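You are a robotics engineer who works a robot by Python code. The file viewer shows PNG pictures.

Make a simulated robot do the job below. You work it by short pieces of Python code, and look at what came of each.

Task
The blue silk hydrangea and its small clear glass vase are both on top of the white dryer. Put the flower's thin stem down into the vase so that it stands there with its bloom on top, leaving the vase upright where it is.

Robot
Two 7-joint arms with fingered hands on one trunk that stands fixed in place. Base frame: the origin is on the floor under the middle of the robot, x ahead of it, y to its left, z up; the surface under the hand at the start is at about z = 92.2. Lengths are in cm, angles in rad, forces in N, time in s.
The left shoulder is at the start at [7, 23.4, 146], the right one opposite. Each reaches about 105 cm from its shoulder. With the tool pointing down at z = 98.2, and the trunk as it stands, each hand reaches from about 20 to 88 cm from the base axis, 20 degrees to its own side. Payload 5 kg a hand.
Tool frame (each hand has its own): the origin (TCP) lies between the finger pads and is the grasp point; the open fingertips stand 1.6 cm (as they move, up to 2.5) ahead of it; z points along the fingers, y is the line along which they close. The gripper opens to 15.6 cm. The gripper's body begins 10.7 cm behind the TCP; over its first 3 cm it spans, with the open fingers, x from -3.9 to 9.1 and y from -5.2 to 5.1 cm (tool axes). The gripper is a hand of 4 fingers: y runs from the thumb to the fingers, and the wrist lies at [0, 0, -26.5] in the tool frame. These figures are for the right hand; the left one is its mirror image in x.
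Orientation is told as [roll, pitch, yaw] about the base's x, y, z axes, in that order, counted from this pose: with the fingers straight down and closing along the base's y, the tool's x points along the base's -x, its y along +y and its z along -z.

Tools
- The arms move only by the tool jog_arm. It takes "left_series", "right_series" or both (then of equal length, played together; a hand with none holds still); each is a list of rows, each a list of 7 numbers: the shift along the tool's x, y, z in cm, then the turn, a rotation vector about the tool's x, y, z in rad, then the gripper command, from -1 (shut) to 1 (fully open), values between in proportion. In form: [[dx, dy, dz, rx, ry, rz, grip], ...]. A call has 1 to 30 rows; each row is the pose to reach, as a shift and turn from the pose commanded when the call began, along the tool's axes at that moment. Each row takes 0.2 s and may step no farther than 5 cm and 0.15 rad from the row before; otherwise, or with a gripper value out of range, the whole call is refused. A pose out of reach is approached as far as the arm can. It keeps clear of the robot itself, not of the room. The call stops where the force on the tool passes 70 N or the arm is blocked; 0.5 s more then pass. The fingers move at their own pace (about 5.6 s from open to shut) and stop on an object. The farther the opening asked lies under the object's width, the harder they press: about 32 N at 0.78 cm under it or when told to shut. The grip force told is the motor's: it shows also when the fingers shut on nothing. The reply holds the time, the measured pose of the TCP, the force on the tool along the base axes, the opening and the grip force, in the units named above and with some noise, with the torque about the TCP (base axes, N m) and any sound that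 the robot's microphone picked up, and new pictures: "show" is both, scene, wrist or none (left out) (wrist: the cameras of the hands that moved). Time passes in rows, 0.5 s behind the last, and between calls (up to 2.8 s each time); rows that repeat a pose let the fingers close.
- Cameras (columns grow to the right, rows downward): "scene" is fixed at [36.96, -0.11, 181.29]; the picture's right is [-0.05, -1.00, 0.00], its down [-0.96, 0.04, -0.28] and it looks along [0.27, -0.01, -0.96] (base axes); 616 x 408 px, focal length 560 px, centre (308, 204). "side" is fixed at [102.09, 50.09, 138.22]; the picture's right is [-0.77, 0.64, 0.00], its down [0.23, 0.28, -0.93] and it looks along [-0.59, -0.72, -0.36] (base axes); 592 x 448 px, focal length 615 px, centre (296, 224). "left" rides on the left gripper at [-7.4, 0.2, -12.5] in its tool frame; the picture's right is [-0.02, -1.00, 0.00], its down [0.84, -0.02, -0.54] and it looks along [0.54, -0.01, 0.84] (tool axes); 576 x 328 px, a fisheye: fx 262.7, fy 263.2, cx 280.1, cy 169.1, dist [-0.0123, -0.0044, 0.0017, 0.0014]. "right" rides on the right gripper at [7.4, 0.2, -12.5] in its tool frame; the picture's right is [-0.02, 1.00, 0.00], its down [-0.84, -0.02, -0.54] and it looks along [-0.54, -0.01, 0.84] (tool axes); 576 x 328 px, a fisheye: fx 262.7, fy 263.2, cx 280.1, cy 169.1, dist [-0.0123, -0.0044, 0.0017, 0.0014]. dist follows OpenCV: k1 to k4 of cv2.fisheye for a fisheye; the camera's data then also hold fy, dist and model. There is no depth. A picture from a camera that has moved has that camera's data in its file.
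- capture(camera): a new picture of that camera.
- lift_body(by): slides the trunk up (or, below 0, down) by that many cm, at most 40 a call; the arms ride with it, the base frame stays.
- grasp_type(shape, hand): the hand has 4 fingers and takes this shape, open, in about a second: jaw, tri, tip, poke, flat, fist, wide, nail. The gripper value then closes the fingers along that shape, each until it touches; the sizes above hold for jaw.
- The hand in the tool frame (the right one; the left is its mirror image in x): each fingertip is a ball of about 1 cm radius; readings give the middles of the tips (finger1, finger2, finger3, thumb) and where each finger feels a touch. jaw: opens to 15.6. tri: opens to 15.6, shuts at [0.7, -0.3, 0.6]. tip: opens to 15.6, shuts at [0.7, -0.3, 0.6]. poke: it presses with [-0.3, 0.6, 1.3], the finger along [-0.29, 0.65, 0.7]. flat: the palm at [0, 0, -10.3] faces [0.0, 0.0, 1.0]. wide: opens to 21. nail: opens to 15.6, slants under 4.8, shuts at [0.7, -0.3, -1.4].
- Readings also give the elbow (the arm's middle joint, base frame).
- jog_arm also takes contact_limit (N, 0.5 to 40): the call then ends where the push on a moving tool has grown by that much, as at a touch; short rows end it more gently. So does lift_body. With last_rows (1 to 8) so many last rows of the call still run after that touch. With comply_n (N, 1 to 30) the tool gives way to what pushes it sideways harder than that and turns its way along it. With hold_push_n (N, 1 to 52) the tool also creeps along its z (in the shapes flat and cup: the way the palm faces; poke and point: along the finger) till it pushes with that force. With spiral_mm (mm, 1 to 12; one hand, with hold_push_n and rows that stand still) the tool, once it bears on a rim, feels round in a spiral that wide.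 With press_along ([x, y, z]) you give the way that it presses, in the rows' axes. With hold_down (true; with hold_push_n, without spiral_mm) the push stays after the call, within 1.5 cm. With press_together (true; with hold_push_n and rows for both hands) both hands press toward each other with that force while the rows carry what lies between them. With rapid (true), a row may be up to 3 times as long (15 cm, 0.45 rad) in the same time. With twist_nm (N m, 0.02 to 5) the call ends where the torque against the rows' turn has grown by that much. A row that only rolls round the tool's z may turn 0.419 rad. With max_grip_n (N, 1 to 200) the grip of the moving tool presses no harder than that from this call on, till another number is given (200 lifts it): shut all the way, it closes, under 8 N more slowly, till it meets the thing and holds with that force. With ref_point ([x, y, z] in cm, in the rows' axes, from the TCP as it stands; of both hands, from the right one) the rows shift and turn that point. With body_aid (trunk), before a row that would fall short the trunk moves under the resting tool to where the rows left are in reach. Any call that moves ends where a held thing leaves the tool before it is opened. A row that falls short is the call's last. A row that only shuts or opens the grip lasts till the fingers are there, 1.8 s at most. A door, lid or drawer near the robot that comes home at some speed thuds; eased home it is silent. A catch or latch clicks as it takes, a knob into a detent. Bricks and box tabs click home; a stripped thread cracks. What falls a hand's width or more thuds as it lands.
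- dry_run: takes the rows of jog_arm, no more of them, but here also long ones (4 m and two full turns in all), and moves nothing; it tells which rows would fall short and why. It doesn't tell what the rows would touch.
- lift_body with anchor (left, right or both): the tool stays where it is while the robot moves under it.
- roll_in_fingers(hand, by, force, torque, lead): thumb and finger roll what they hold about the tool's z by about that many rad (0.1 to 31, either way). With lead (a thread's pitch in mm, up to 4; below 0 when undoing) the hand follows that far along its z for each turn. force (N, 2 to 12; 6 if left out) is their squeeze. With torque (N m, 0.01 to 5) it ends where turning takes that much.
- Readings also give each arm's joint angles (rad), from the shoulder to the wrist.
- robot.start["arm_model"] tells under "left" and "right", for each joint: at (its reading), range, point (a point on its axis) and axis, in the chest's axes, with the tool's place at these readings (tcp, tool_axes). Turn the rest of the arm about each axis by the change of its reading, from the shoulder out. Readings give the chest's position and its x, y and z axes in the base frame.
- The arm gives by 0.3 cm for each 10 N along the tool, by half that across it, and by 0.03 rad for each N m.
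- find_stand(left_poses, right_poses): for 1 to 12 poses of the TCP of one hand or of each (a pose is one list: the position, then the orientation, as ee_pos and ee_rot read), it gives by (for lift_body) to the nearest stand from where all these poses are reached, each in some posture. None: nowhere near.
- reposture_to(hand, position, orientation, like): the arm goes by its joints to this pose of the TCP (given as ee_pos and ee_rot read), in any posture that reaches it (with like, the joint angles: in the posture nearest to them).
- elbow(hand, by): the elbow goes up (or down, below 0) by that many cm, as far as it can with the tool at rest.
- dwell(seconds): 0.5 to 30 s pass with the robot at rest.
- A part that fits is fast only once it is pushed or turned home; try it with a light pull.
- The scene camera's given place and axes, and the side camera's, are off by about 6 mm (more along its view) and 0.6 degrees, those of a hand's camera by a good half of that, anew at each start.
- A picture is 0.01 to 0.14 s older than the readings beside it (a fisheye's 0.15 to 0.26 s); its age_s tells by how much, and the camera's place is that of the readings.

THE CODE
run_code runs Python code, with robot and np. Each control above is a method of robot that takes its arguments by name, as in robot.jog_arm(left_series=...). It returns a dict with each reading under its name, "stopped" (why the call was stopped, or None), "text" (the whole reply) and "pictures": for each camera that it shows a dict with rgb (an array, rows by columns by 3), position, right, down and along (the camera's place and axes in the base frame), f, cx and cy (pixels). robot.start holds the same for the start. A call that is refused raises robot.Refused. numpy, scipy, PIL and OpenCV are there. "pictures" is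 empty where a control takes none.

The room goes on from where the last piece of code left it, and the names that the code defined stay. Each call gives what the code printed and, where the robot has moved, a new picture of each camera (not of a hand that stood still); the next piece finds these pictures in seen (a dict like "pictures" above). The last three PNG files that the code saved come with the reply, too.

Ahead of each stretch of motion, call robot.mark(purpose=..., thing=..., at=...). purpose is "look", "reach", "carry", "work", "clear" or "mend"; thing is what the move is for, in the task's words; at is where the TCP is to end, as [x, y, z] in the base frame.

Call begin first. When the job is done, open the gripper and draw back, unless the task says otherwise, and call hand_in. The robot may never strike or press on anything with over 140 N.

Request:
begin()

```text
The code runs in /workdir/runs/start0.
t: 0.0
left_ee_pos: [59.62, 18.84, 119.22]
left_ee_rot: [0.0, 0.002, -0.001]
left_ft_force: [-0.2, -0.3, -0.2]
left_wrist_torque: [0.01, -0.03, -0.02]
left_finger_gap: 15.58
left_gripper_force: 0.0
left_shape: jaw
left_fingertips: [[-2.23, 8.8, 0.61], [2.17, 8.81, 0.66], [2.25, -8.72, 0.62], [-2.22, -8.82, 0.63]]
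left_joint angles: [1.302, 0.915, -1.241, 1.67, -1.723, 1.7, -0.852]
left_elbow: [30.39, 49.26, 140.64]
right_ee_pos: [76.82, -23.24, 102.36]
right_ee_rot: [0.0, 0.0, -0.001]
right_ft_force: [0.1, 0.1, 0.7]
right_wrist_torque: [-0.01, -0.01, 0.0]
right_finger_gap: 15.6
right_gripper_force: 0.0
right_shape: jaw
right_fingertips: [[2.23, 8.68, 0.62], [-2.27, 8.63, 0.56], [-2.22, -8.71, 0.61], [2.13, -8.64, 0.59]]
right_joint angles: [1.011, 0.463, -1.025, 1.138, 1.011, -1.587, -1.04]
right_elbow: [35.53, -36.57, 129.84]
trunk travel left (down, up): [-84.5, 9.5]
chest position: [0.03, 0.02, 145.93]
chest axes: [[1.0, 0.0, -0.0002], [0.0, 1.0, 0.0], [0.0002, 0.0, 1.0]]
at 0 s; pictures: scene, right, left, side
```

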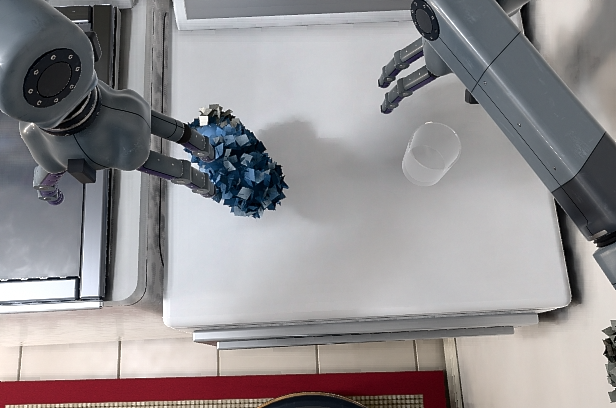

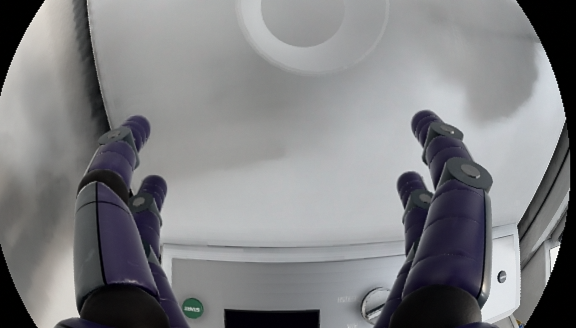

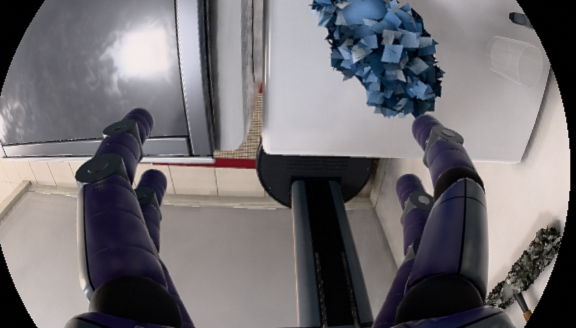

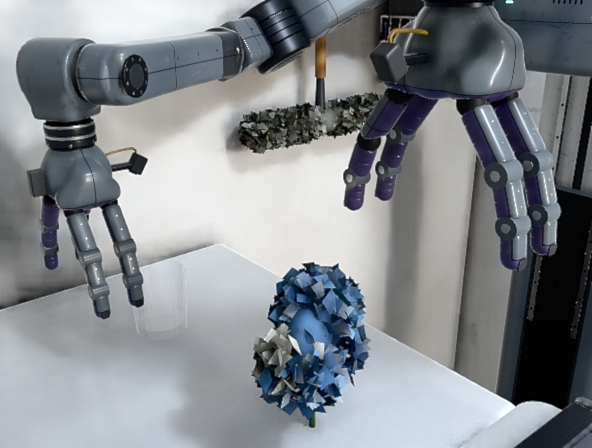

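```python
from PIL import Image
import cv2
S=robot.start
P=S['pictures']
for k,v in P.items():
    print(k,{a:b for a,b in v.items() if a!='rgb'})
def crop(pic,box,s,name):
    im=Image.fromarray(pic['rgb'] if isinstance(pic,dict) else pic).crop(box)
    im=im.resize((im.width*s,im.height*s),Image.BICUBIC); im.save(name)
crop(P['scene'],(150,70,330,250),5,'a.png')
crop(P['side'],(220,240,420,448),5,'b.png')
crop(P['left'],(280,0,576,170),4,'c.png')
print(S['arm_model'])
```

```text
scene {'position': array([ 3.6960e+01, -1.1000e-01,  1.8129e+02]), 'right': array([-0.0468, -0.9989,  0.    ]), 'down': array([-0.9604,  0.045 , -0.275 ]), 'along': array([ 0.2747, -0.0129, -0.9614]), 'f': 560.5, 'cx': 308.0, 'cy': 204.0, 'age_s': 0.068}
right {'position': array([ 69.58, -23.22, 114.96]), 'right': array([2.450e-02, 9.997e-01, 2.000e-04]), 'down': array([ 0.838 , -0.0206,  0.5453]), 'along': array([ 0.5451, -0.0133, -0.8382]), 'f': 262.7, 'cx': 280.1, 'cy': 169.1, 'fy': 263.2, 'dist': array([-0.0123, -0.0044,  0.0017,  0.0014]), 'model': 'fisheye', 'age_s': 0.195}
left {'position': array([ 67.09,  19.16, 131.58]), 'right': array([ 2.360e-02, -9.997e-01, -3.000e-04]), 'down': array([-0.8388, -0.02  ,  0.5439]), 'along': array([-0.5438, -0.0125, -0.8391]), 'f': 262.7, 'cx': 280.1, 'cy': 169.1, 'fy': 263.2, 'dist': array([-0.0123, -0.0044,  0.0017,  0.0014]), 'model': 'fisheye', 'age_s': 0.235}
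side {'position': array([102.09,  50.09, 138.22]), 'right': array([-0.7703,  0.6377,  0.    ]), 'down': array([ 0.2324,  0.2807, -0.9313]), 'along': array([-0.5939, -0.7173, -0.3644]), 'f': 615.4, 'cx': 296.0, 'cy': 224.0, 'age_s': 0.042}
{'left': {'at': [1.30219, 0.91455, -1.24075, 1.67045, -1.72316, 1.69978, -0.85172], 'range': [[-1.15192, 2.96706], [-0.40143, 2.56563], [-2.56563, 2.56563], [0.03491, 2.51327], [-2.86234, 2.86234], [-2.00713, 2.00713], [-3.00197, 3.00197]], 'point': [[6.97, 15.69, 0.01], [6.97, 23.35, 0.01], [13.17, 31.71, -1.7], [30.3, 49.3, -5.3], [42.57, 42.87, -4.05], [59.55, 19.0, -0.34], [59.55, 19.0, -5.84]], 'axis': [[0.0, -1.0, 0.0], [0.2653, 0.0, 0.9642], [-0.5882, -0.7923, 0.1618], [-0.0034, -0.1977, -0.9803], [-0.7462, 0.6531, -0.1291], [0.6585, 0.7525, 0.0008], [-0.0008, -0.0003, 1.0]], 'slides': [False, False, False, False, False, False, False], 'tcp': [59.57, 19.0, -26.81], 'tool_axes': [[-1.0, -0.0002, -0.0008], [-0.0002, 1.0, 0.0003], [0.0008, 0.0003, -1.0]]}, 'right': {'at': [1.00967, 0.46286, -1.02468, 1.13778, 1.01002, -1.58598, -1.03952], 'range': [[-1.15192, 2.96706], [-0.40143, 2.56563], [-2.56563, 2.56563], [0.03491, 2.51327], [-2.86234, 2.86234], [-2.00713, 2.00713], [-3.00197, 3.00197]], 'point': [[6.97, -15.7, 0.01], [6.97, -23.36, 0.01], [14.96, -28.07, -5.01], [35.56, -36.54, -15.94], [48.65, -32.08, -17.48], [76.86, -23.36, -17.03], [76.86, -23.37, -22.53]], 'axis': [[0.0, -1.0, 0.0], [-0.532, 0.0, -0.8468], [0.7577, -0.4465, -0.476], [0.2582, -0.4648, 0.8469], [0.862, 0.5067, 0.0153], [0.5067, -0.8621, 0.0004], [0.0004, -0.0003, -1.0]], 'slides': [False, False, False, False, False, False, False], 'tcp': [76.87, -23.37, -43.5], 'tool_axes': [[-1.0, -0.0001, -0.0004], [-0.0001, 1.0, -0.0003], [0.0004, -0.0003, -1.0]]}}
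at 0 s; pictures: a.png, b.png, c.png
```

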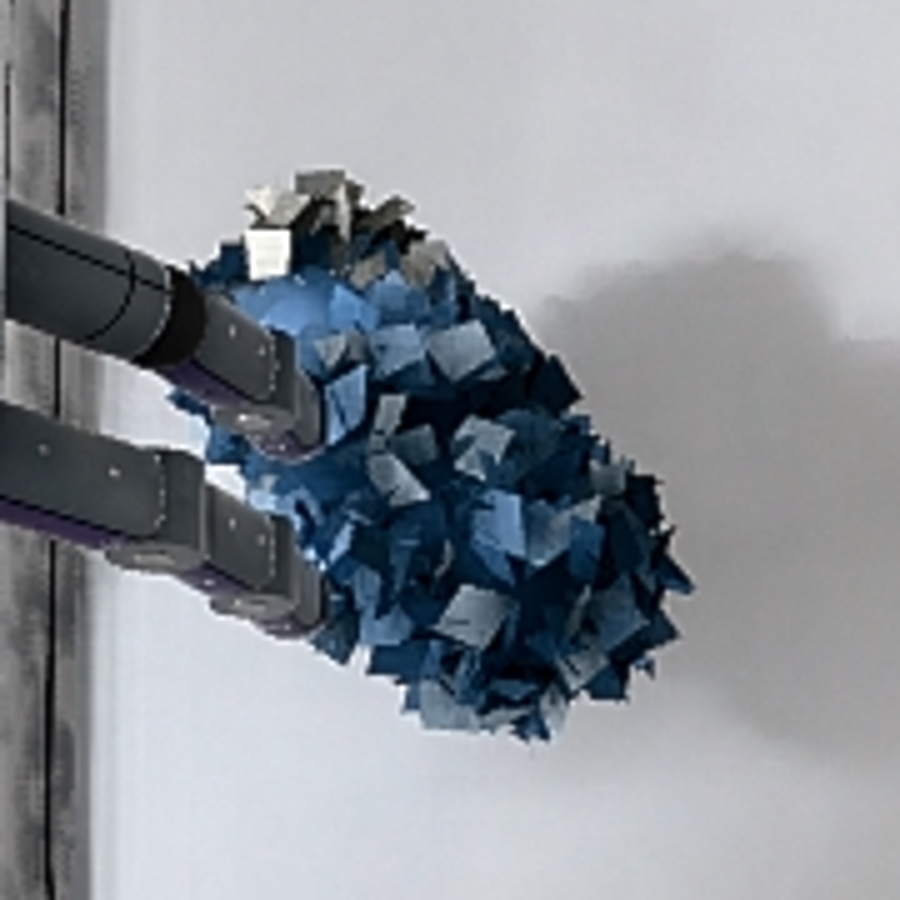

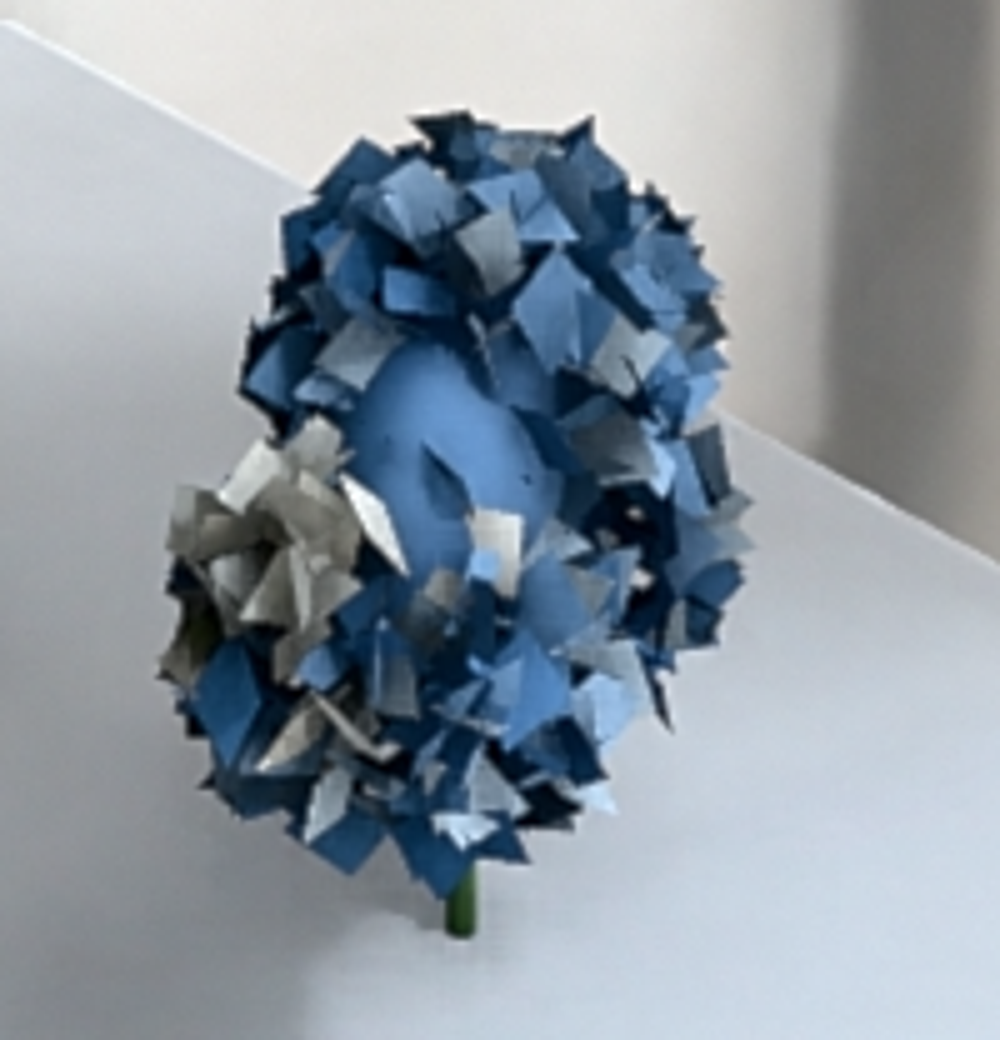

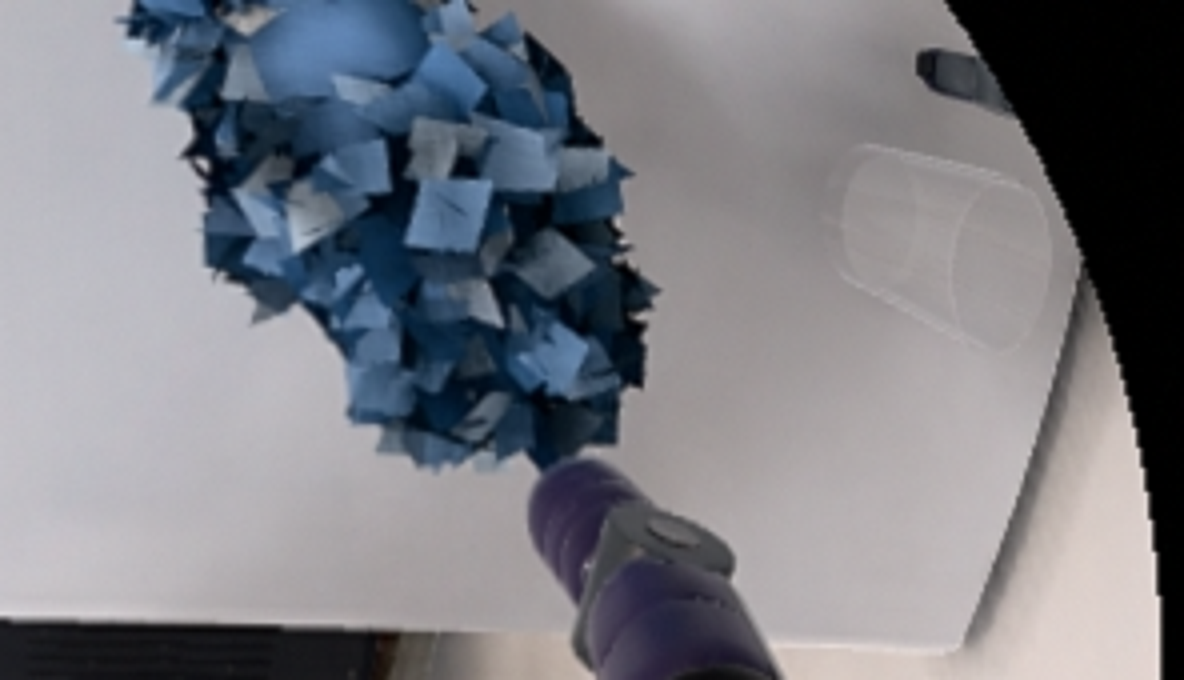

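```python
def ray(p,u,v):
    if p.get('model')=='fisheye':
        K=np.array([[p['f'],0,p['cx']],[0,p['fy'],p['cy']],[0,0,1.]])
        x,y=cv2.fisheye.undistortPoints(np.array([[[u,v]]],float),K,np.array(p['dist'],float))[0,0]
    else:
        x,y=(u-p['cx'])/p['f'],(v-p['cy'])/p['f']
    d=x*np.array(p['right'])+y*np.array(p['down'])+np.array(p['along'])
    return np.array(p['position'],float),d/np.linalg.norm(d)
def onz(p,u,v,z):
    o,d=ray(p,u,v); return o+d*(z-o[2])/d[2]
def proj(p,X):
    X=np.atleast_2d(np.array(X,float))-p['position']
    c=np.stack([X@p['right'],X@p['down'],X@p['along']],1)
    if p.get('model')=='fisheye':
        r=np.hypot(c[:,0],c[:,1]); th=np.arctan2(r,c[:,2]); k=p['dist']
        td=th*(1+k[0]*th**2+k[1]*th**4+k[2]*th**6+k[3]*th**8)
        return np.stack([p['cx']+p['f']*td*c[:,0]/r,p['cy']+p['fy']*td*c[:,1]/r],1)
    return np.stack([p['cx']+p['f']*c[:,0]/c[:,2],p['cy']+p['f']*c[:,1]/c[:,2]],1)
def tri(*obs):
    A=np.zeros((3,3));b=np.zeros(3);R=[]
    for p,u,v in obs:
        o,d=ray(p,u,v);M=np.eye(3)-np.outer(d,d);A+=M;b+=M@o;R.append((o,M))
    X=np.linalg.solve(A,b)
    return X,[round(float(np.linalg.norm(M@(X-o))),2) for o,M in R]
np.set_printoptions(precision=2,suppress=True)
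for z in (92.2,95,98):
    X=onz(P['side'],312,427,z);print(X,proj(P['scene'],X),proj(P['left'],X))
print('bloom',tri((P['scene'],236,162),(P['side'],311,338)))
print('white',tri((P['scene'],214,111),(P['side'],275,347)))
print('bald',tri((P['scene'],208,133),(P['side'],309,328),(P['left'],363,8)))
print('vase bottom',onz(P['scene'],423,166,92.2),onz(P['side'],162,327,92.2))
print('vase top',tri((P['scene'],436,145),(P['left'],530,66)))
crop(P['scene'],(380,100,490,210),8,'a.png')
crop(P['side'],(100,230,220,360),8,'b.png')
crop(P['right'],(200,0,420,110),5,'c.png')
```

```text
[65.28  8.42 92.2 ] [[248.87 190.12]] [[352.63  35.51]]
[67.52 10.96 95.  ] [[231.29 172.55]] [[341.24  19.47]]
[69.92 13.67 98.  ] [[211.54 152.8 ]] [[326.03  -0.64]]
bloom (array([ 65.94,   9.  , 104.19]), [0.1, 0.1])
white (array([ 72.74,  11.74, 107.25]), [0.07, 0.07])
bald (array([ 68.88,  12.21, 108.13]), [0.28, 0.23, 0.27])
vase bottom [ 68.16 -20.98  92.2 ] [ 67.83 -21.48  92.2 ]
vase top (array([ 68.23, -21.18, 101.26]), [0.07, 0.07])
at 0 s; pictures: a.png, b.png, c.png
```

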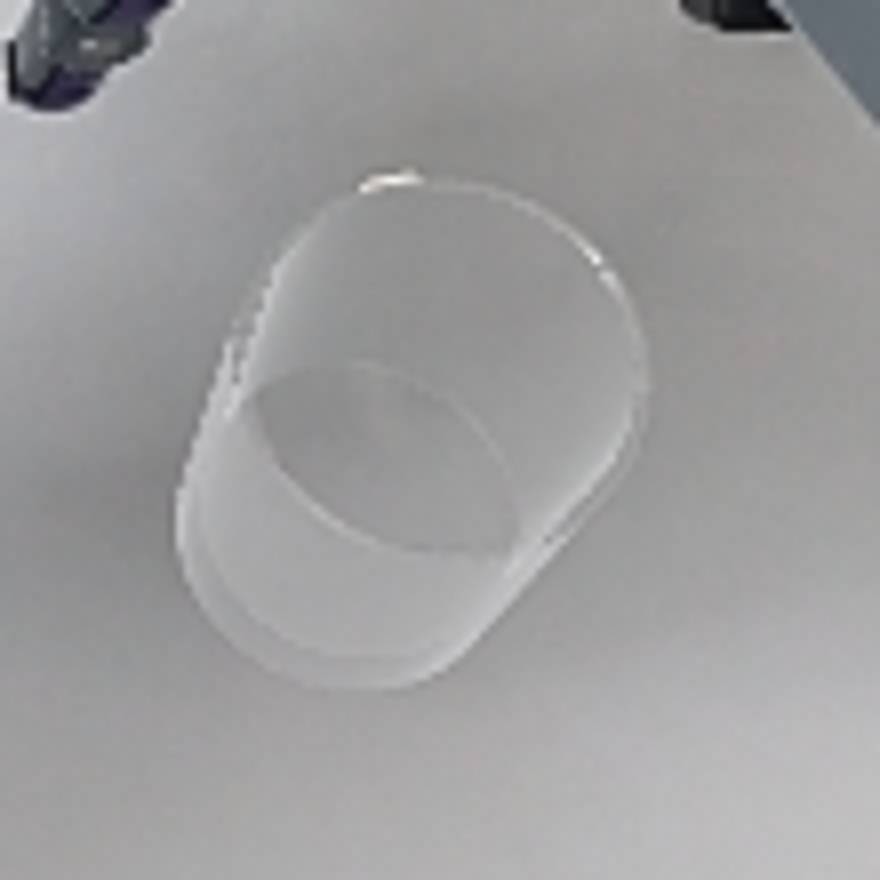

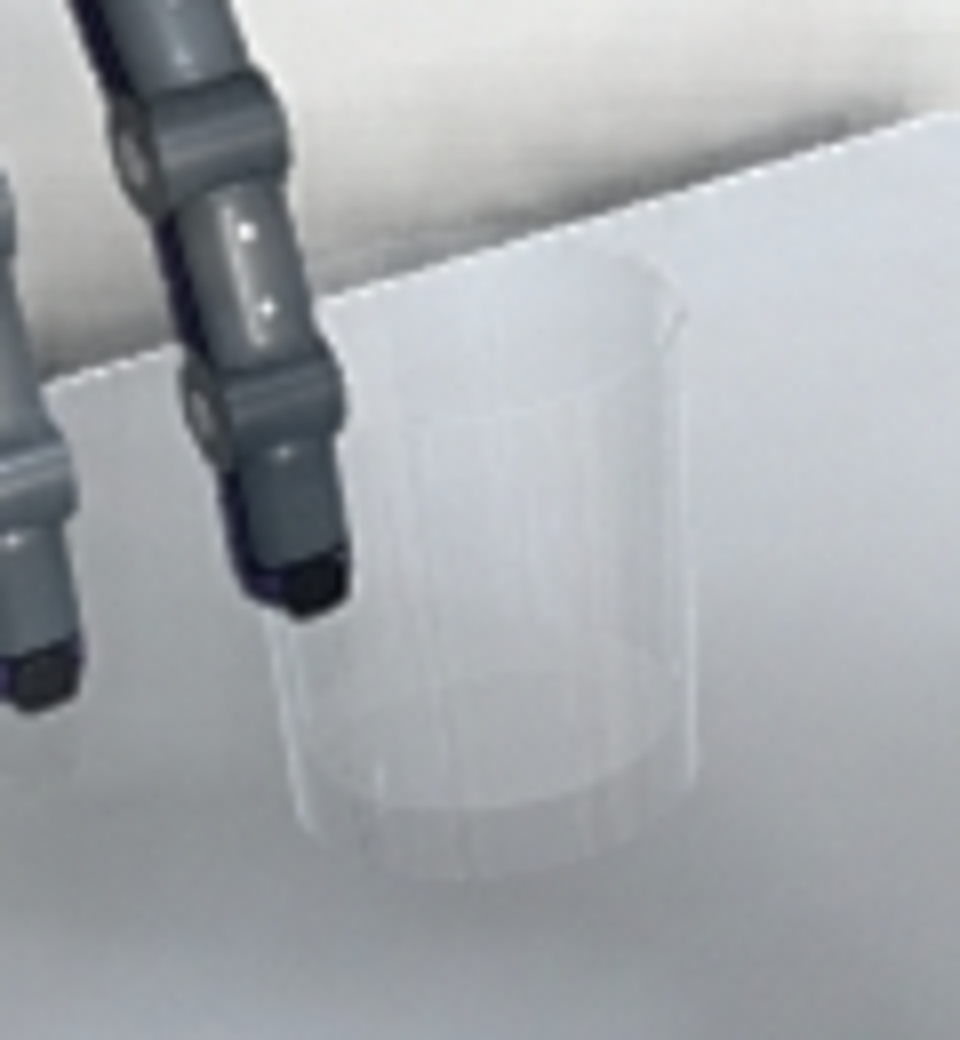

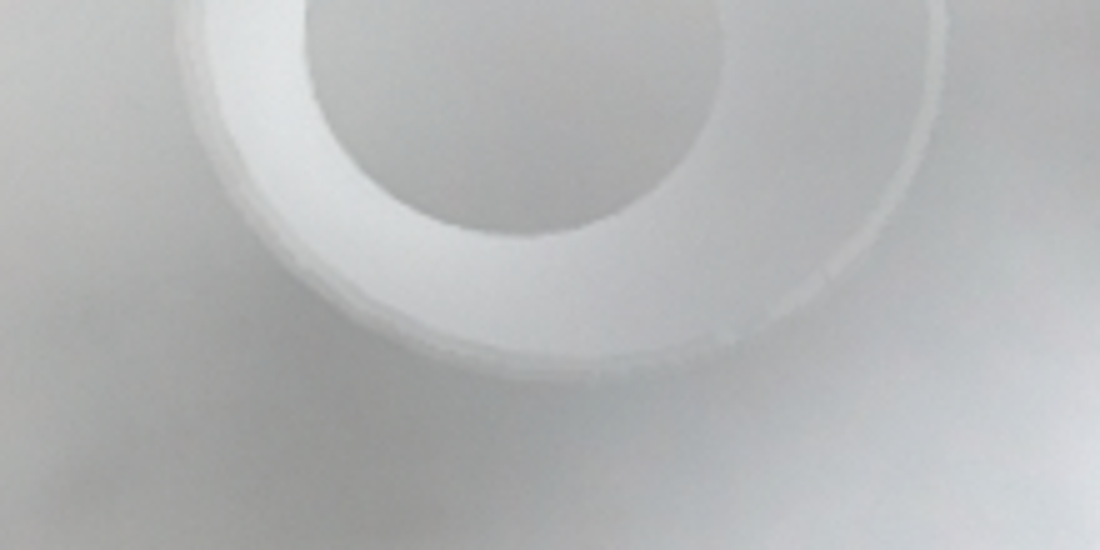

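```python
def cap(c,n=1):
    ims=[]
    for i in range(n):
        r=robot.capture(camera=c); p=r['pictures'][c]; ims.append(p['rgb'].astype(float))
    p=dict(p); p['rgb']=np.clip(np.mean(ims,0),0,255).astype(np.uint8); return p
P0={c:cap(c,3) for c in ('scene','side','left','right')}
from PIL import ImageDraw
def over(p,box,s,name,curves=(),pts=(),stretch=False):
    a=p['rgb'][box[1]:box[3],box[0]:box[2]]
    if stretch:
        lo,hi=stretch; a=np.clip((a.astype(float)-lo)/(hi-lo)*255,0,255).astype(np.uint8)
    im=Image.fromarray(a); im=im.resize((im.width*s,im.height*s),Image.BICUBIC); d=ImageDraw.Draw(im)
    for C in curves:
        q=(proj(p,C)+0.5-np.array(box[:2]))*s
        for x,y in q: d.ellipse((x-1.2,y-1.2,x+1.2,y+1.2),fill=(255,0,0))
    for X in pts:
        x,y=((proj(p,X)+0.5-np.array(box[:2]))*s)[0]; d.ellipse((x-4,y-4,x+4,y+4),outline=(255,255,0),width=2)
    im.save(name); return im
def circ(c,r,n=48):
    t=np.linspace(0,2*np.pi,n,endpoint=False); return np.array(c)+r*np.stack([np.cos(t),np.sin(t),0*t],1)
V=[circ((68.1,-21.2,101.4),3.85),circ((68.1,-21.2,92.2),3.75)]
over(P0['scene'],(380,100,490,210),8,'a.png',V,stretch=(110,210))
over(P0['side'],(100,230,220,360),8,'b.png',V,stretch=(130,230))
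over(P0['right'],(200,0,420,110),5,'c.png',V,stretch=(130,230))
```

```text
at 0 s; pictures: a.png, b.png, c.png
```

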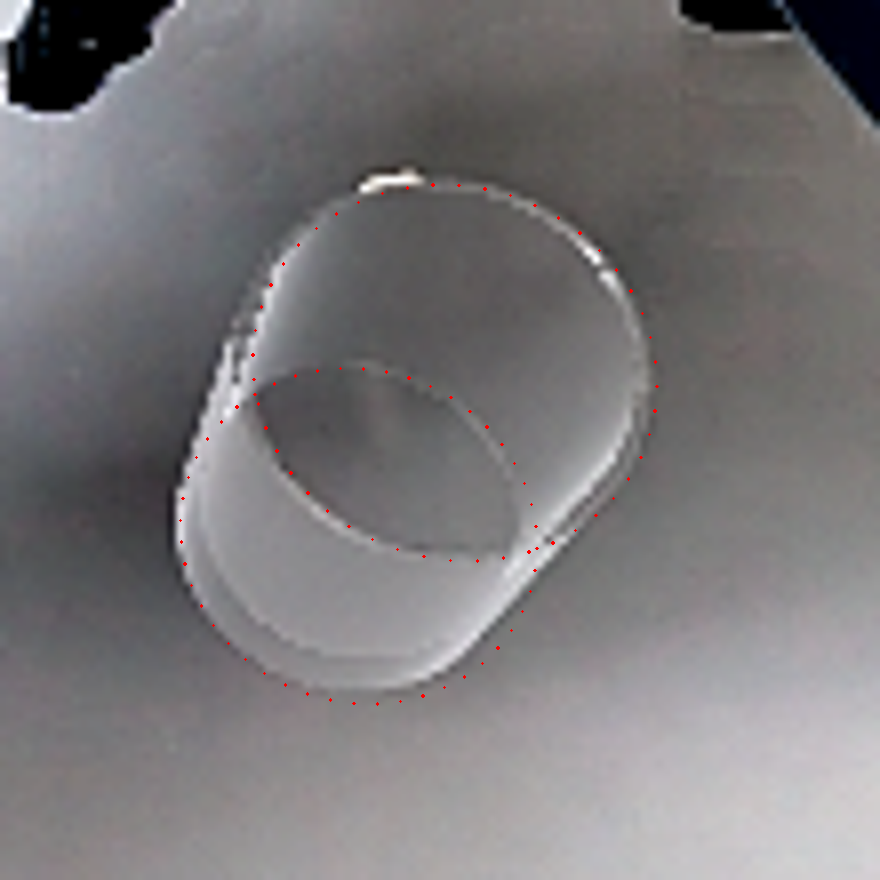

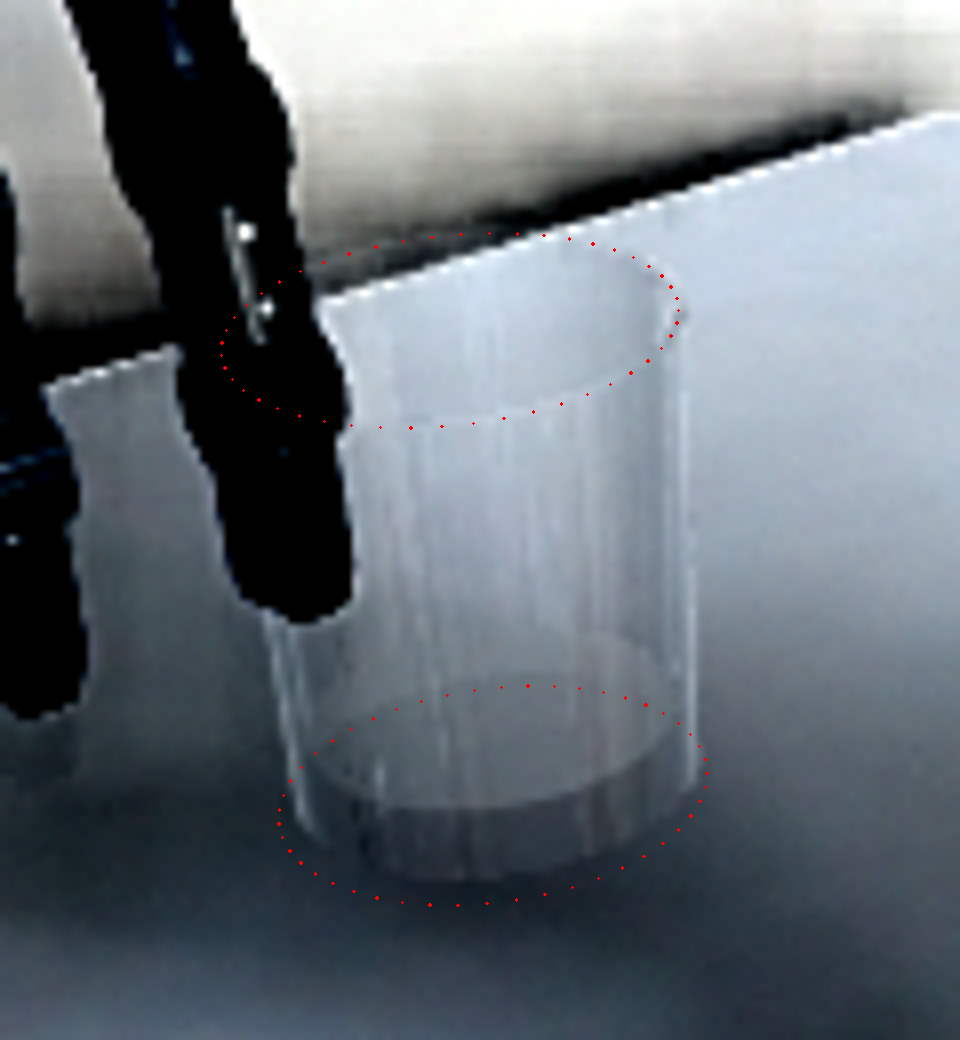

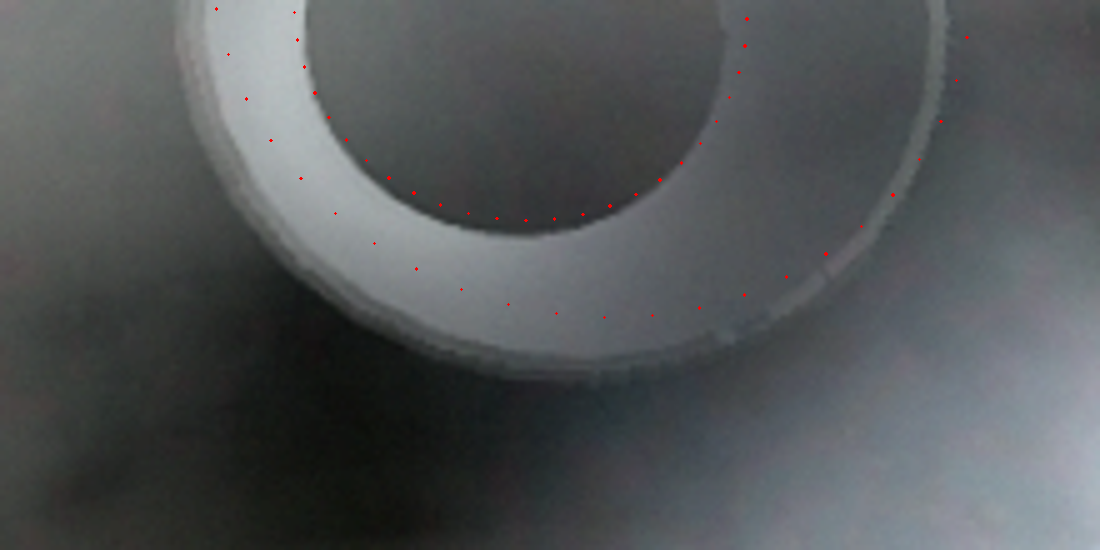

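```python
def polymask(p,pts,box,s):
    m=np.zeros(p['rgb'].shape[:2],np.uint8)
    q=(np.array(pts,float)/s+np.array(box[:2])-0.5)
    cv2.fillPoly(m,[np.round(q).astype(np.int32)],1); return m
ms=polymask(P0['scene'],[(245,190),(300,170),(350,172),(415,205),(470,280),(550,350),(600,440),(660,490),(692,585),(675,640),(630,700),(540,742),(410,715),(370,670),(320,655),(260,560),(210,460),(168,400),(175,320),(195,265),(240,240)],(150,70),5)
md=polymask(P0['side'],[(415,115),(470,110),(595,120),(690,215),(725,330),(720,430),(750,510),(740,600),(715,645),(672,720),(612,810),(525,860),(440,895),(350,872),(205,785),(160,670),(168,545),(178,485),(262,435),(240,385),(250,320),(285,215),(360,140)],(220,240),5)
ml=polymask(P0['left'],[(125,-10),(470,-10),(520,15),(570,70),(632,170),(660,295),(643,385),(618,445),(560,475),(430,470),(380,450),(348,415),(345,355),(305,305),(255,320),(205,265),(180,150),(150,100),(120,50)],(280,0),4)
g=np.stack(np.meshgrid(np.arange(52,80,.4),np.arange(-4,22,.4),np.arange(92.2,116,.4),indexing='ij'),-1); G=g.reshape(-1,3)
def inside(p,m,G):
    q=np.round(proj(p,G)).astype(int); ok=(q[:,0]>=0)&(q[:,0]<m.shape[1])&(q[:,1]>=0)&(q[:,1]<m.shape[0])
    r=np.ones(len(G),bool); r[ok]=m[q[ok,1],q[ok,0]]>0; return r
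keep=inside(P0['scene'],ms,G)&inside(P0['side'],md,G)&inside(P0['left'],ml,G)
H=G[keep]; print(H.mean(0),H.min(0),H.max(0))
w,v=np.linalg.eigh(np.cov(H[:,:2].T)); print(np.sqrt(w),v,np.degrees(np.arctan2(v[1,1],v[0,1])))
a=v[:,1]*np.sign(v[0,1]); b=np.array([-a[1],a[0]])
for z in np.arange(95,114,1.6):
    h=H[abs(H[:,2]-z)<.21]
    if len(h):
        A=(h[:,:2]-[65.3,8.4])@a;B=(h[:,:2]-[65.3,8.4])@b
        print(round(z,1),'long',A.min().round(1),A.max().round(1),'across',[(B[abs(A-t)<.5].min().round(1),B[abs(A-t)<.5].max().round(1)) if (abs(A-t)<.5).any() else None for t in(-2.2,0,2.2)])
# petal matches scene<->left
for s_,l_ in [((460,350),(520,157)),((398,358),(440,150)),((482,445),(448,215)),((475,617),(555,355)),((395,478),(320,215)),((338,350),(358,90))]:
    print(tri((P0['scene'],150+s_[0]/5-.5,70+s_[1]/5-.5),(P0['left'],280+l_[0]/4-.5,l_[1]/4-.5)))
```

```text
[ 67.26   9.76 101.78] [57.2  1.6 92.2] [ 79.6  19.2 115. ]
[2.62 5.63] [[ 0.57 -0.82]
 [-0.82 -0.57]] -145.08125448436337
95.0 long -6.2 16.0 across [(np.float64(-5.8), np.float64(3.1)), (np.float64(-6.0), np.float64(2.3)), (np.float64(-2.2), np.float64(0.1))]
96.6 long -6.5 15.1 across [(np.float64(-5.5), np.float64(3.8)), (np.float64(-5.6), np.float64(3.5)), (np.float64(-4.8), np.float64(2.1))]
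98.2 long -6.9 14.2 across [(np.float64(-5.5), np.float64(4.5)), (np.float64(-5.2), np.float64(4.2)), (np.float64(-5.3), np.float64(3.7))]
99.8 long -7.4 13.6 across [(np.float64(-5.2), np.float64(4.9)), (np.float64(-4.8), np.float64(4.9)), (np.float64(-5.2), np.float64(4.5))]
101.4 long -7.7 9.7 across [(np.float64(-5.0), np.float64(5.2)), (np.float64(-4.7), np.float64(5.5)), (np.float64(-5.0), np.float64(5.1))]
103.0 long -8.1 11.1 across [(np.float64(-4.3), np.float64(5.2)), (np.float64(-4.5), np.float64(5.8)), (np.float64(-4.8), np.float64(5.3))]
104.6 long -8.5 10.9 across [(np.float64(-4.1), np.float64(4.0)), (np.float64(-4.3), np.float64(5.8)), (np.float64(-4.4), np.float64(5.6))]
106.2 long -9.0 10.3 across [(np.float64(-3.7), np.float64(4.3)), (np.float64(-4.2), np.float64(5.3)), (np.float64(-3.9), np.float64(5.7))]
107.8 long -8.2 9.5 across [(np.float64(-3.7), np.float64(4.5)), (np.float64(-3.9), np.float64(5.3)), (np.float64(-3.6), np.float64(5.7))]
109.4 long -6.6 8.6 across [(np.float64(-3.5), np.float64(4.3)), (np.float64(-3.7), np.float64(5.0)), (np.float64(-3.0), np.float64(5.4))]
111.0 long -3.3 7.7 across [(np.float64(-2.0), np.float64(2.5)), (np.float64(-2.7), np.float64(4.2)), (np.float64(-2.7), np.float64(5.1))]
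112.6 long 0.2 7.0 across [None, (np.float64(0.2), np.float64(2.2)), (np.float64(-1.5), np.float64(4.0))]
(array([ 66.82,   7.76, 109.71]), [0.26, 0.26])
(array([ 66.68,   9.56, 109.49]), [0.35, 0.35])
(array([ 65.06,   7.71, 106.45]), [0.51, 0.51])
(array([ 60.87,   6.6 , 108.67]), [1.44, 1.44])
(array([ 64.56,  10.53, 105.2 ]), [0.7, 0.7])
(array([ 67.61,  11.29, 108.36]), [0.19, 0.19])
at 0 s; pictures: none, as the robot has not moved
```

```python
from scipy.spatial.transform import Rotation as Rot
R0=np.diag([-1.,1,-1])
def Rof(rpy): return Rot.from_euler('xyz',rpy).as_matrix()@R0
cmd={h:(np.array(S[h+'_ee_pos'],float),Rof(S[h+'_ee_rot'])) for h in('left','right')}
def rows(h,poses,grips):
    p0,Q0=cmd[h]; out=[]
    if np.isscalar(grips): grips=[grips]*len(poses)
    for (p,Q),g in zip(poses,grips):
        out.append([*map(float,Q0.T@(np.array(p)-p0)),*map(float,Rot.from_matrix(Q0.T@Q).as_rotvec()),float(g)])
    return out
def ease(n):
    t=np.arange(1,n+1)/n; return t*t*(3-2*t)
def bez(C,t):
    C=[np.array(c,float) for c in C]
    while len(C)>1: C=[a*(1-t)+b*t for a,b in zip(C[:-1],C[1:])]
    return C[0]
yaw=np.radians(30)
n=22
pr=cmd['right'][0]; pl=cmd['left'][0]
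goal=np.array([65.8,8.9,116.5])
RP=[(bez([pr,pr+[0,0,19],[69,-4,120],goal],t),Rof([0,0,yaw*np.clip((t-.15)/.85,0,1)])) for t in ease(n)]
tl=np.concatenate([ease(12),np.ones(n-12)])
LP=[(pl+(np.array([56,38,119.2])-pl)*t,cmd['left'][1]) for t in tl]
for p,_ in RP[::2]: print(p)
r=robot.dry_run(left_series=rows('left',LP,1),right_series=rows('right',RP,1)); print(r['text'])
print(robot.find_stand(right_poses=[[65.8,8.9,104,0,0,yaw],[68.6,-21,118,0,0,yaw],[68.6,-21,105,0,0,yaw]])['text'])
```

```text
[ 76.82 -23.24 102.7 ]
[ 76.76 -23.09 105.1 ]
[ 76.44 -22.3  108.84]
[ 75.65 -20.29 112.75]
[ 74.3  -16.79 115.92]
[ 72.51 -12.01 117.87]
[ 70.55  -6.52 118.59]
[ 68.72  -1.1  118.4 ]
[ 67.27   3.54 117.73]
[ 66.32   6.89 117.01]
[ 65.86   8.67 116.56]
every row is in reach
left fingertips at the last pose, as now bent (base frame): [[58.1, 47.0, 118.5], [53.7, 47.0, 118.5], [53.8, 29.4, 118.5], [58.2, 29.4, 118.5]]
right fingertips at the last pose, as now bent (base frame): [[59.6, 15.2, 116.0], [63.4, 17.4, 116.0], [72.1, 2.3, 116.0], [68.3, 0.1, 116.0]]
by: -10.0
at 0 s; pictures: scene, side
```

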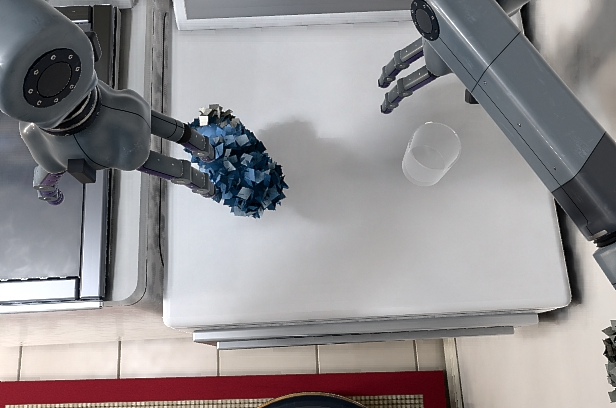

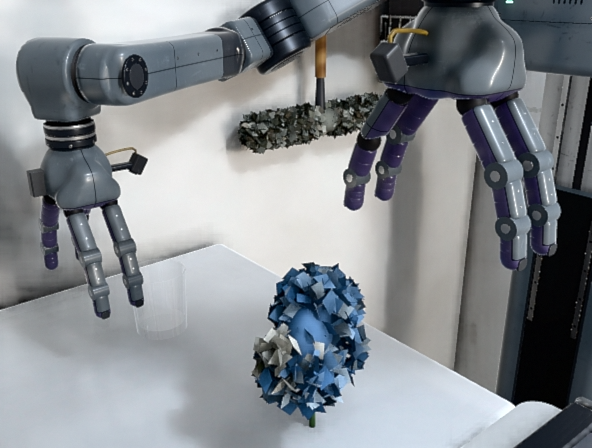

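```python
Q=Rof([0,0,yaw])
full=RP[1::2]+[(np.array(p),Q) for p in ([65.8,8.9,110],[65.8,8.9,103.5],[65.8,8.9,117],[67,-6,118],[68.8,-21,117],[68.8,-21,105],[68.8,-21,120])]
print(robot.dry_run(right_series=rows('right',full,1))['text'])
for p in ([65.8,8.9,104],[68.6,-21,118],[68.6,-21,105]): print(p,robot.find_stand(right_poses=[p+[0,0,yaw]])['text'])
```

```text
right hand would fall short: row 11, 12, 13, 14 (row 11: the arm would meet the other arm; short by 0.8 cm and 0.017 rad; another posture of the arm reaches the last pose; with body_aid the robot looks for a place from which the rows are in reach)
right fingertips at the last pose, as now bent (base frame): [[62.6, -14.7, 119.5], [66.4, -12.5, 119.5], [75.1, -27.6, 119.5], [71.3, -29.8, 119.5]]
[65.8, 8.9, 104] by: -10.0
[68.6, -21, 118] by: 0.0
[68.6, -21, 105] by: 0.0
at 0 s; pictures: scene, side
```

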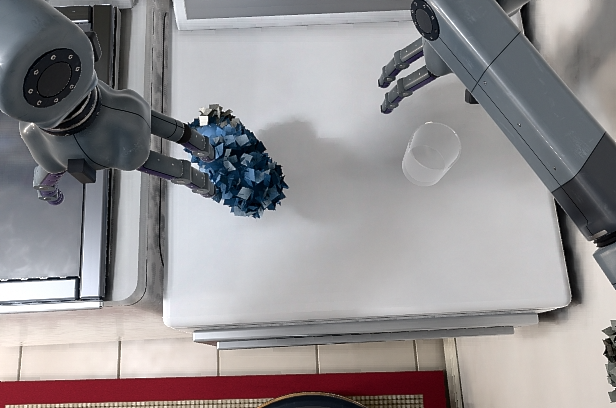

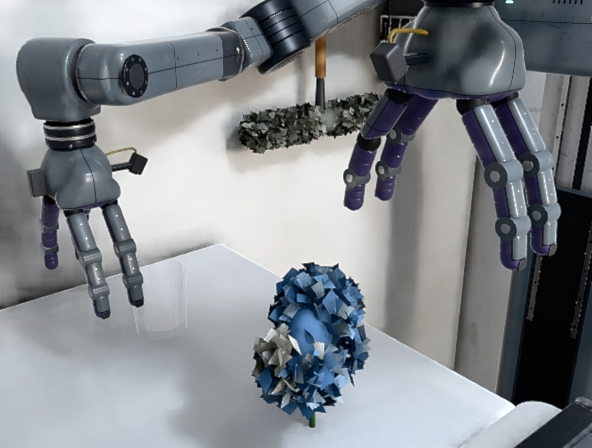

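```python
fl=LP[1::2]+[LP[-1]]*7
t=robot.dry_run(right_series=rows('right',full,1),left_series=rows('left',fl,1))['text']; print(t)
if t.startswith('every row'):
    robot.mark(purpose='reach',thing='blue silk hydrangea',at=[65.8,8.9,104.0])
    r=robot.jog_arm(left_series=rows('left',LP,1),right_series=rows('right',RP,1))
    cmd['left']=LP[-1];cmd['right']=RP[-1]
    print(r['text'])
```

```text
every row is in reach
left fingertips at the last pose, as now bent (base frame): [[58.1, 47.0, 118.5], [53.7, 47.0, 118.5], [53.8, 29.4, 118.5], [58.2, 29.4, 118.5]]
right fingertips at the last pose, as now bent (base frame): [[62.6, -14.7, 119.5], [66.4, -12.5, 119.5], [75.1, -27.6, 119.5], [71.3, -29.8, 119.5]]
t: 4.8
left_ee_pos: [56.22, 38.18, 119.04]
left_ee_rot: [0.0, 0.002, -0.001]
left_ft_force: [-0.2, 0.2, 0.0]
left_wrist_torque: [0.04, 0.03, 0.0]
left_finger_gap: 15.58
left_gripper_force: 0.1
left_shape: jaw
left_fingertips: [[-2.23, 8.8, 0.61], [2.17, 8.81, 0.66], [2.25, -8.72, 0.62], [-2.22, -8.82, 0.63]]
left_joint angles: [1.22, 1.33, -1.18, 1.721, -1.646, 1.632, -1.199]
left_elbow: [18.36, 56.84, 143.27]
right_ee_pos: [65.92, 8.73, 116.38]
right_ee_rot: [0.007, 0.005, 0.522]
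right_ft_force: [-0.3, -0.2, -0.3]
right_wrist_torque: [0.0, 0.0, -0.01]
right_finger_gap: 15.6
right_gripper_force: 0.1
right_shape: jaw
right_fingertips: [[2.23, 8.68, 0.62], [-2.27, 8.63, 0.56], [-2.22, -8.71, 0.61], [2.13, -8.64, 0.59]]
right_joint angles: [1.216, 0.147, -1.215, 1.415, 1.173, -1.796, -0.932]
right_elbow: [40.47, -25.42, 134.86]
left joints allow a turn about the tool's z of: [1.745, -4.189]
right joints allow a turn about the tool's z of: [4.014, -2.094]
trunk travel left (down, up): [-84.5, 9.5]
chest position: [0.03, 0.05, 145.92]
chest axes: [[1.0, 0.0, -0.0002], [0.0, 1.0, -0.0002], [0.0002, 0.0002, 1.0]]
at 5 s; pictures: scene, right, left, side
```

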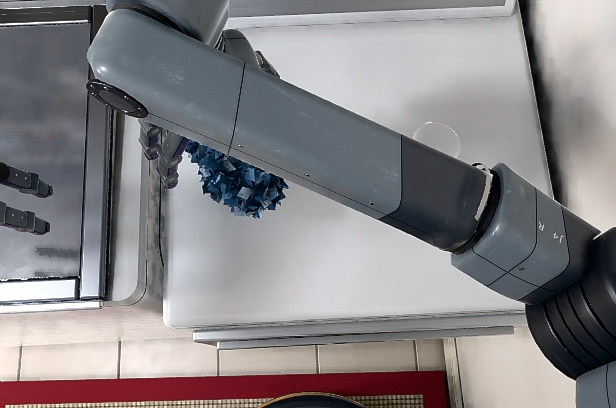

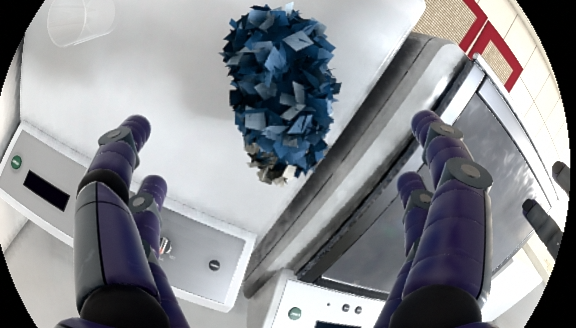

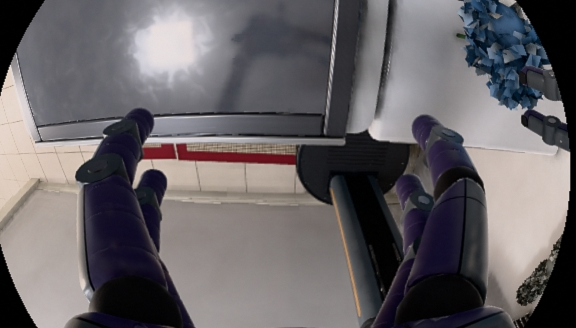

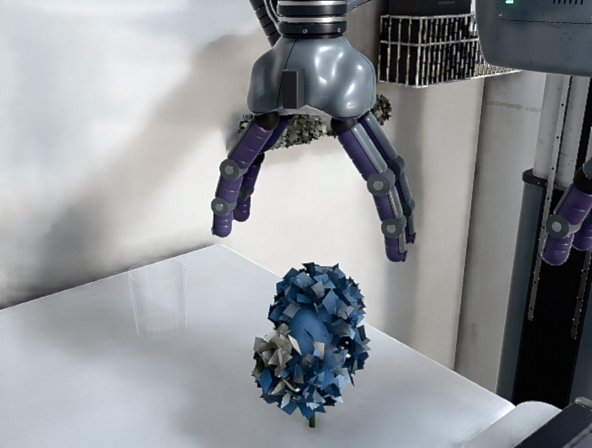

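```python
P1={c:cap(c,3) for c in ('scene','side','left','right')}
over(P1['right'],(200,0,370,200),5,'a.png',pts=[(65.8,8.9,104),(65.3,8.4,92.2)])
over(P1['left'],(440,0,576,130),7,'b.png',pts=[(65.8,8.9,104),(65.3,8.4,92.2)])
print(tri((P1['side'],312,426),(P1['left'],457,35)))
pm=np.array(r['right_ee_pos']);Qm=Rof(r['right_ee_rot'])
tips=[pm+Qm@np.array(t) for t in r['right_fingertips']]
over(P1['side'],(190,180,440,448),4,'c.png',pts=tips+[(65.8,8.9,104)])
```

```text
(array([65.39,  8.68, 92.42]), [0.14, 0.14])
at 5 s; pictures: a.png, b.png, c.png
```

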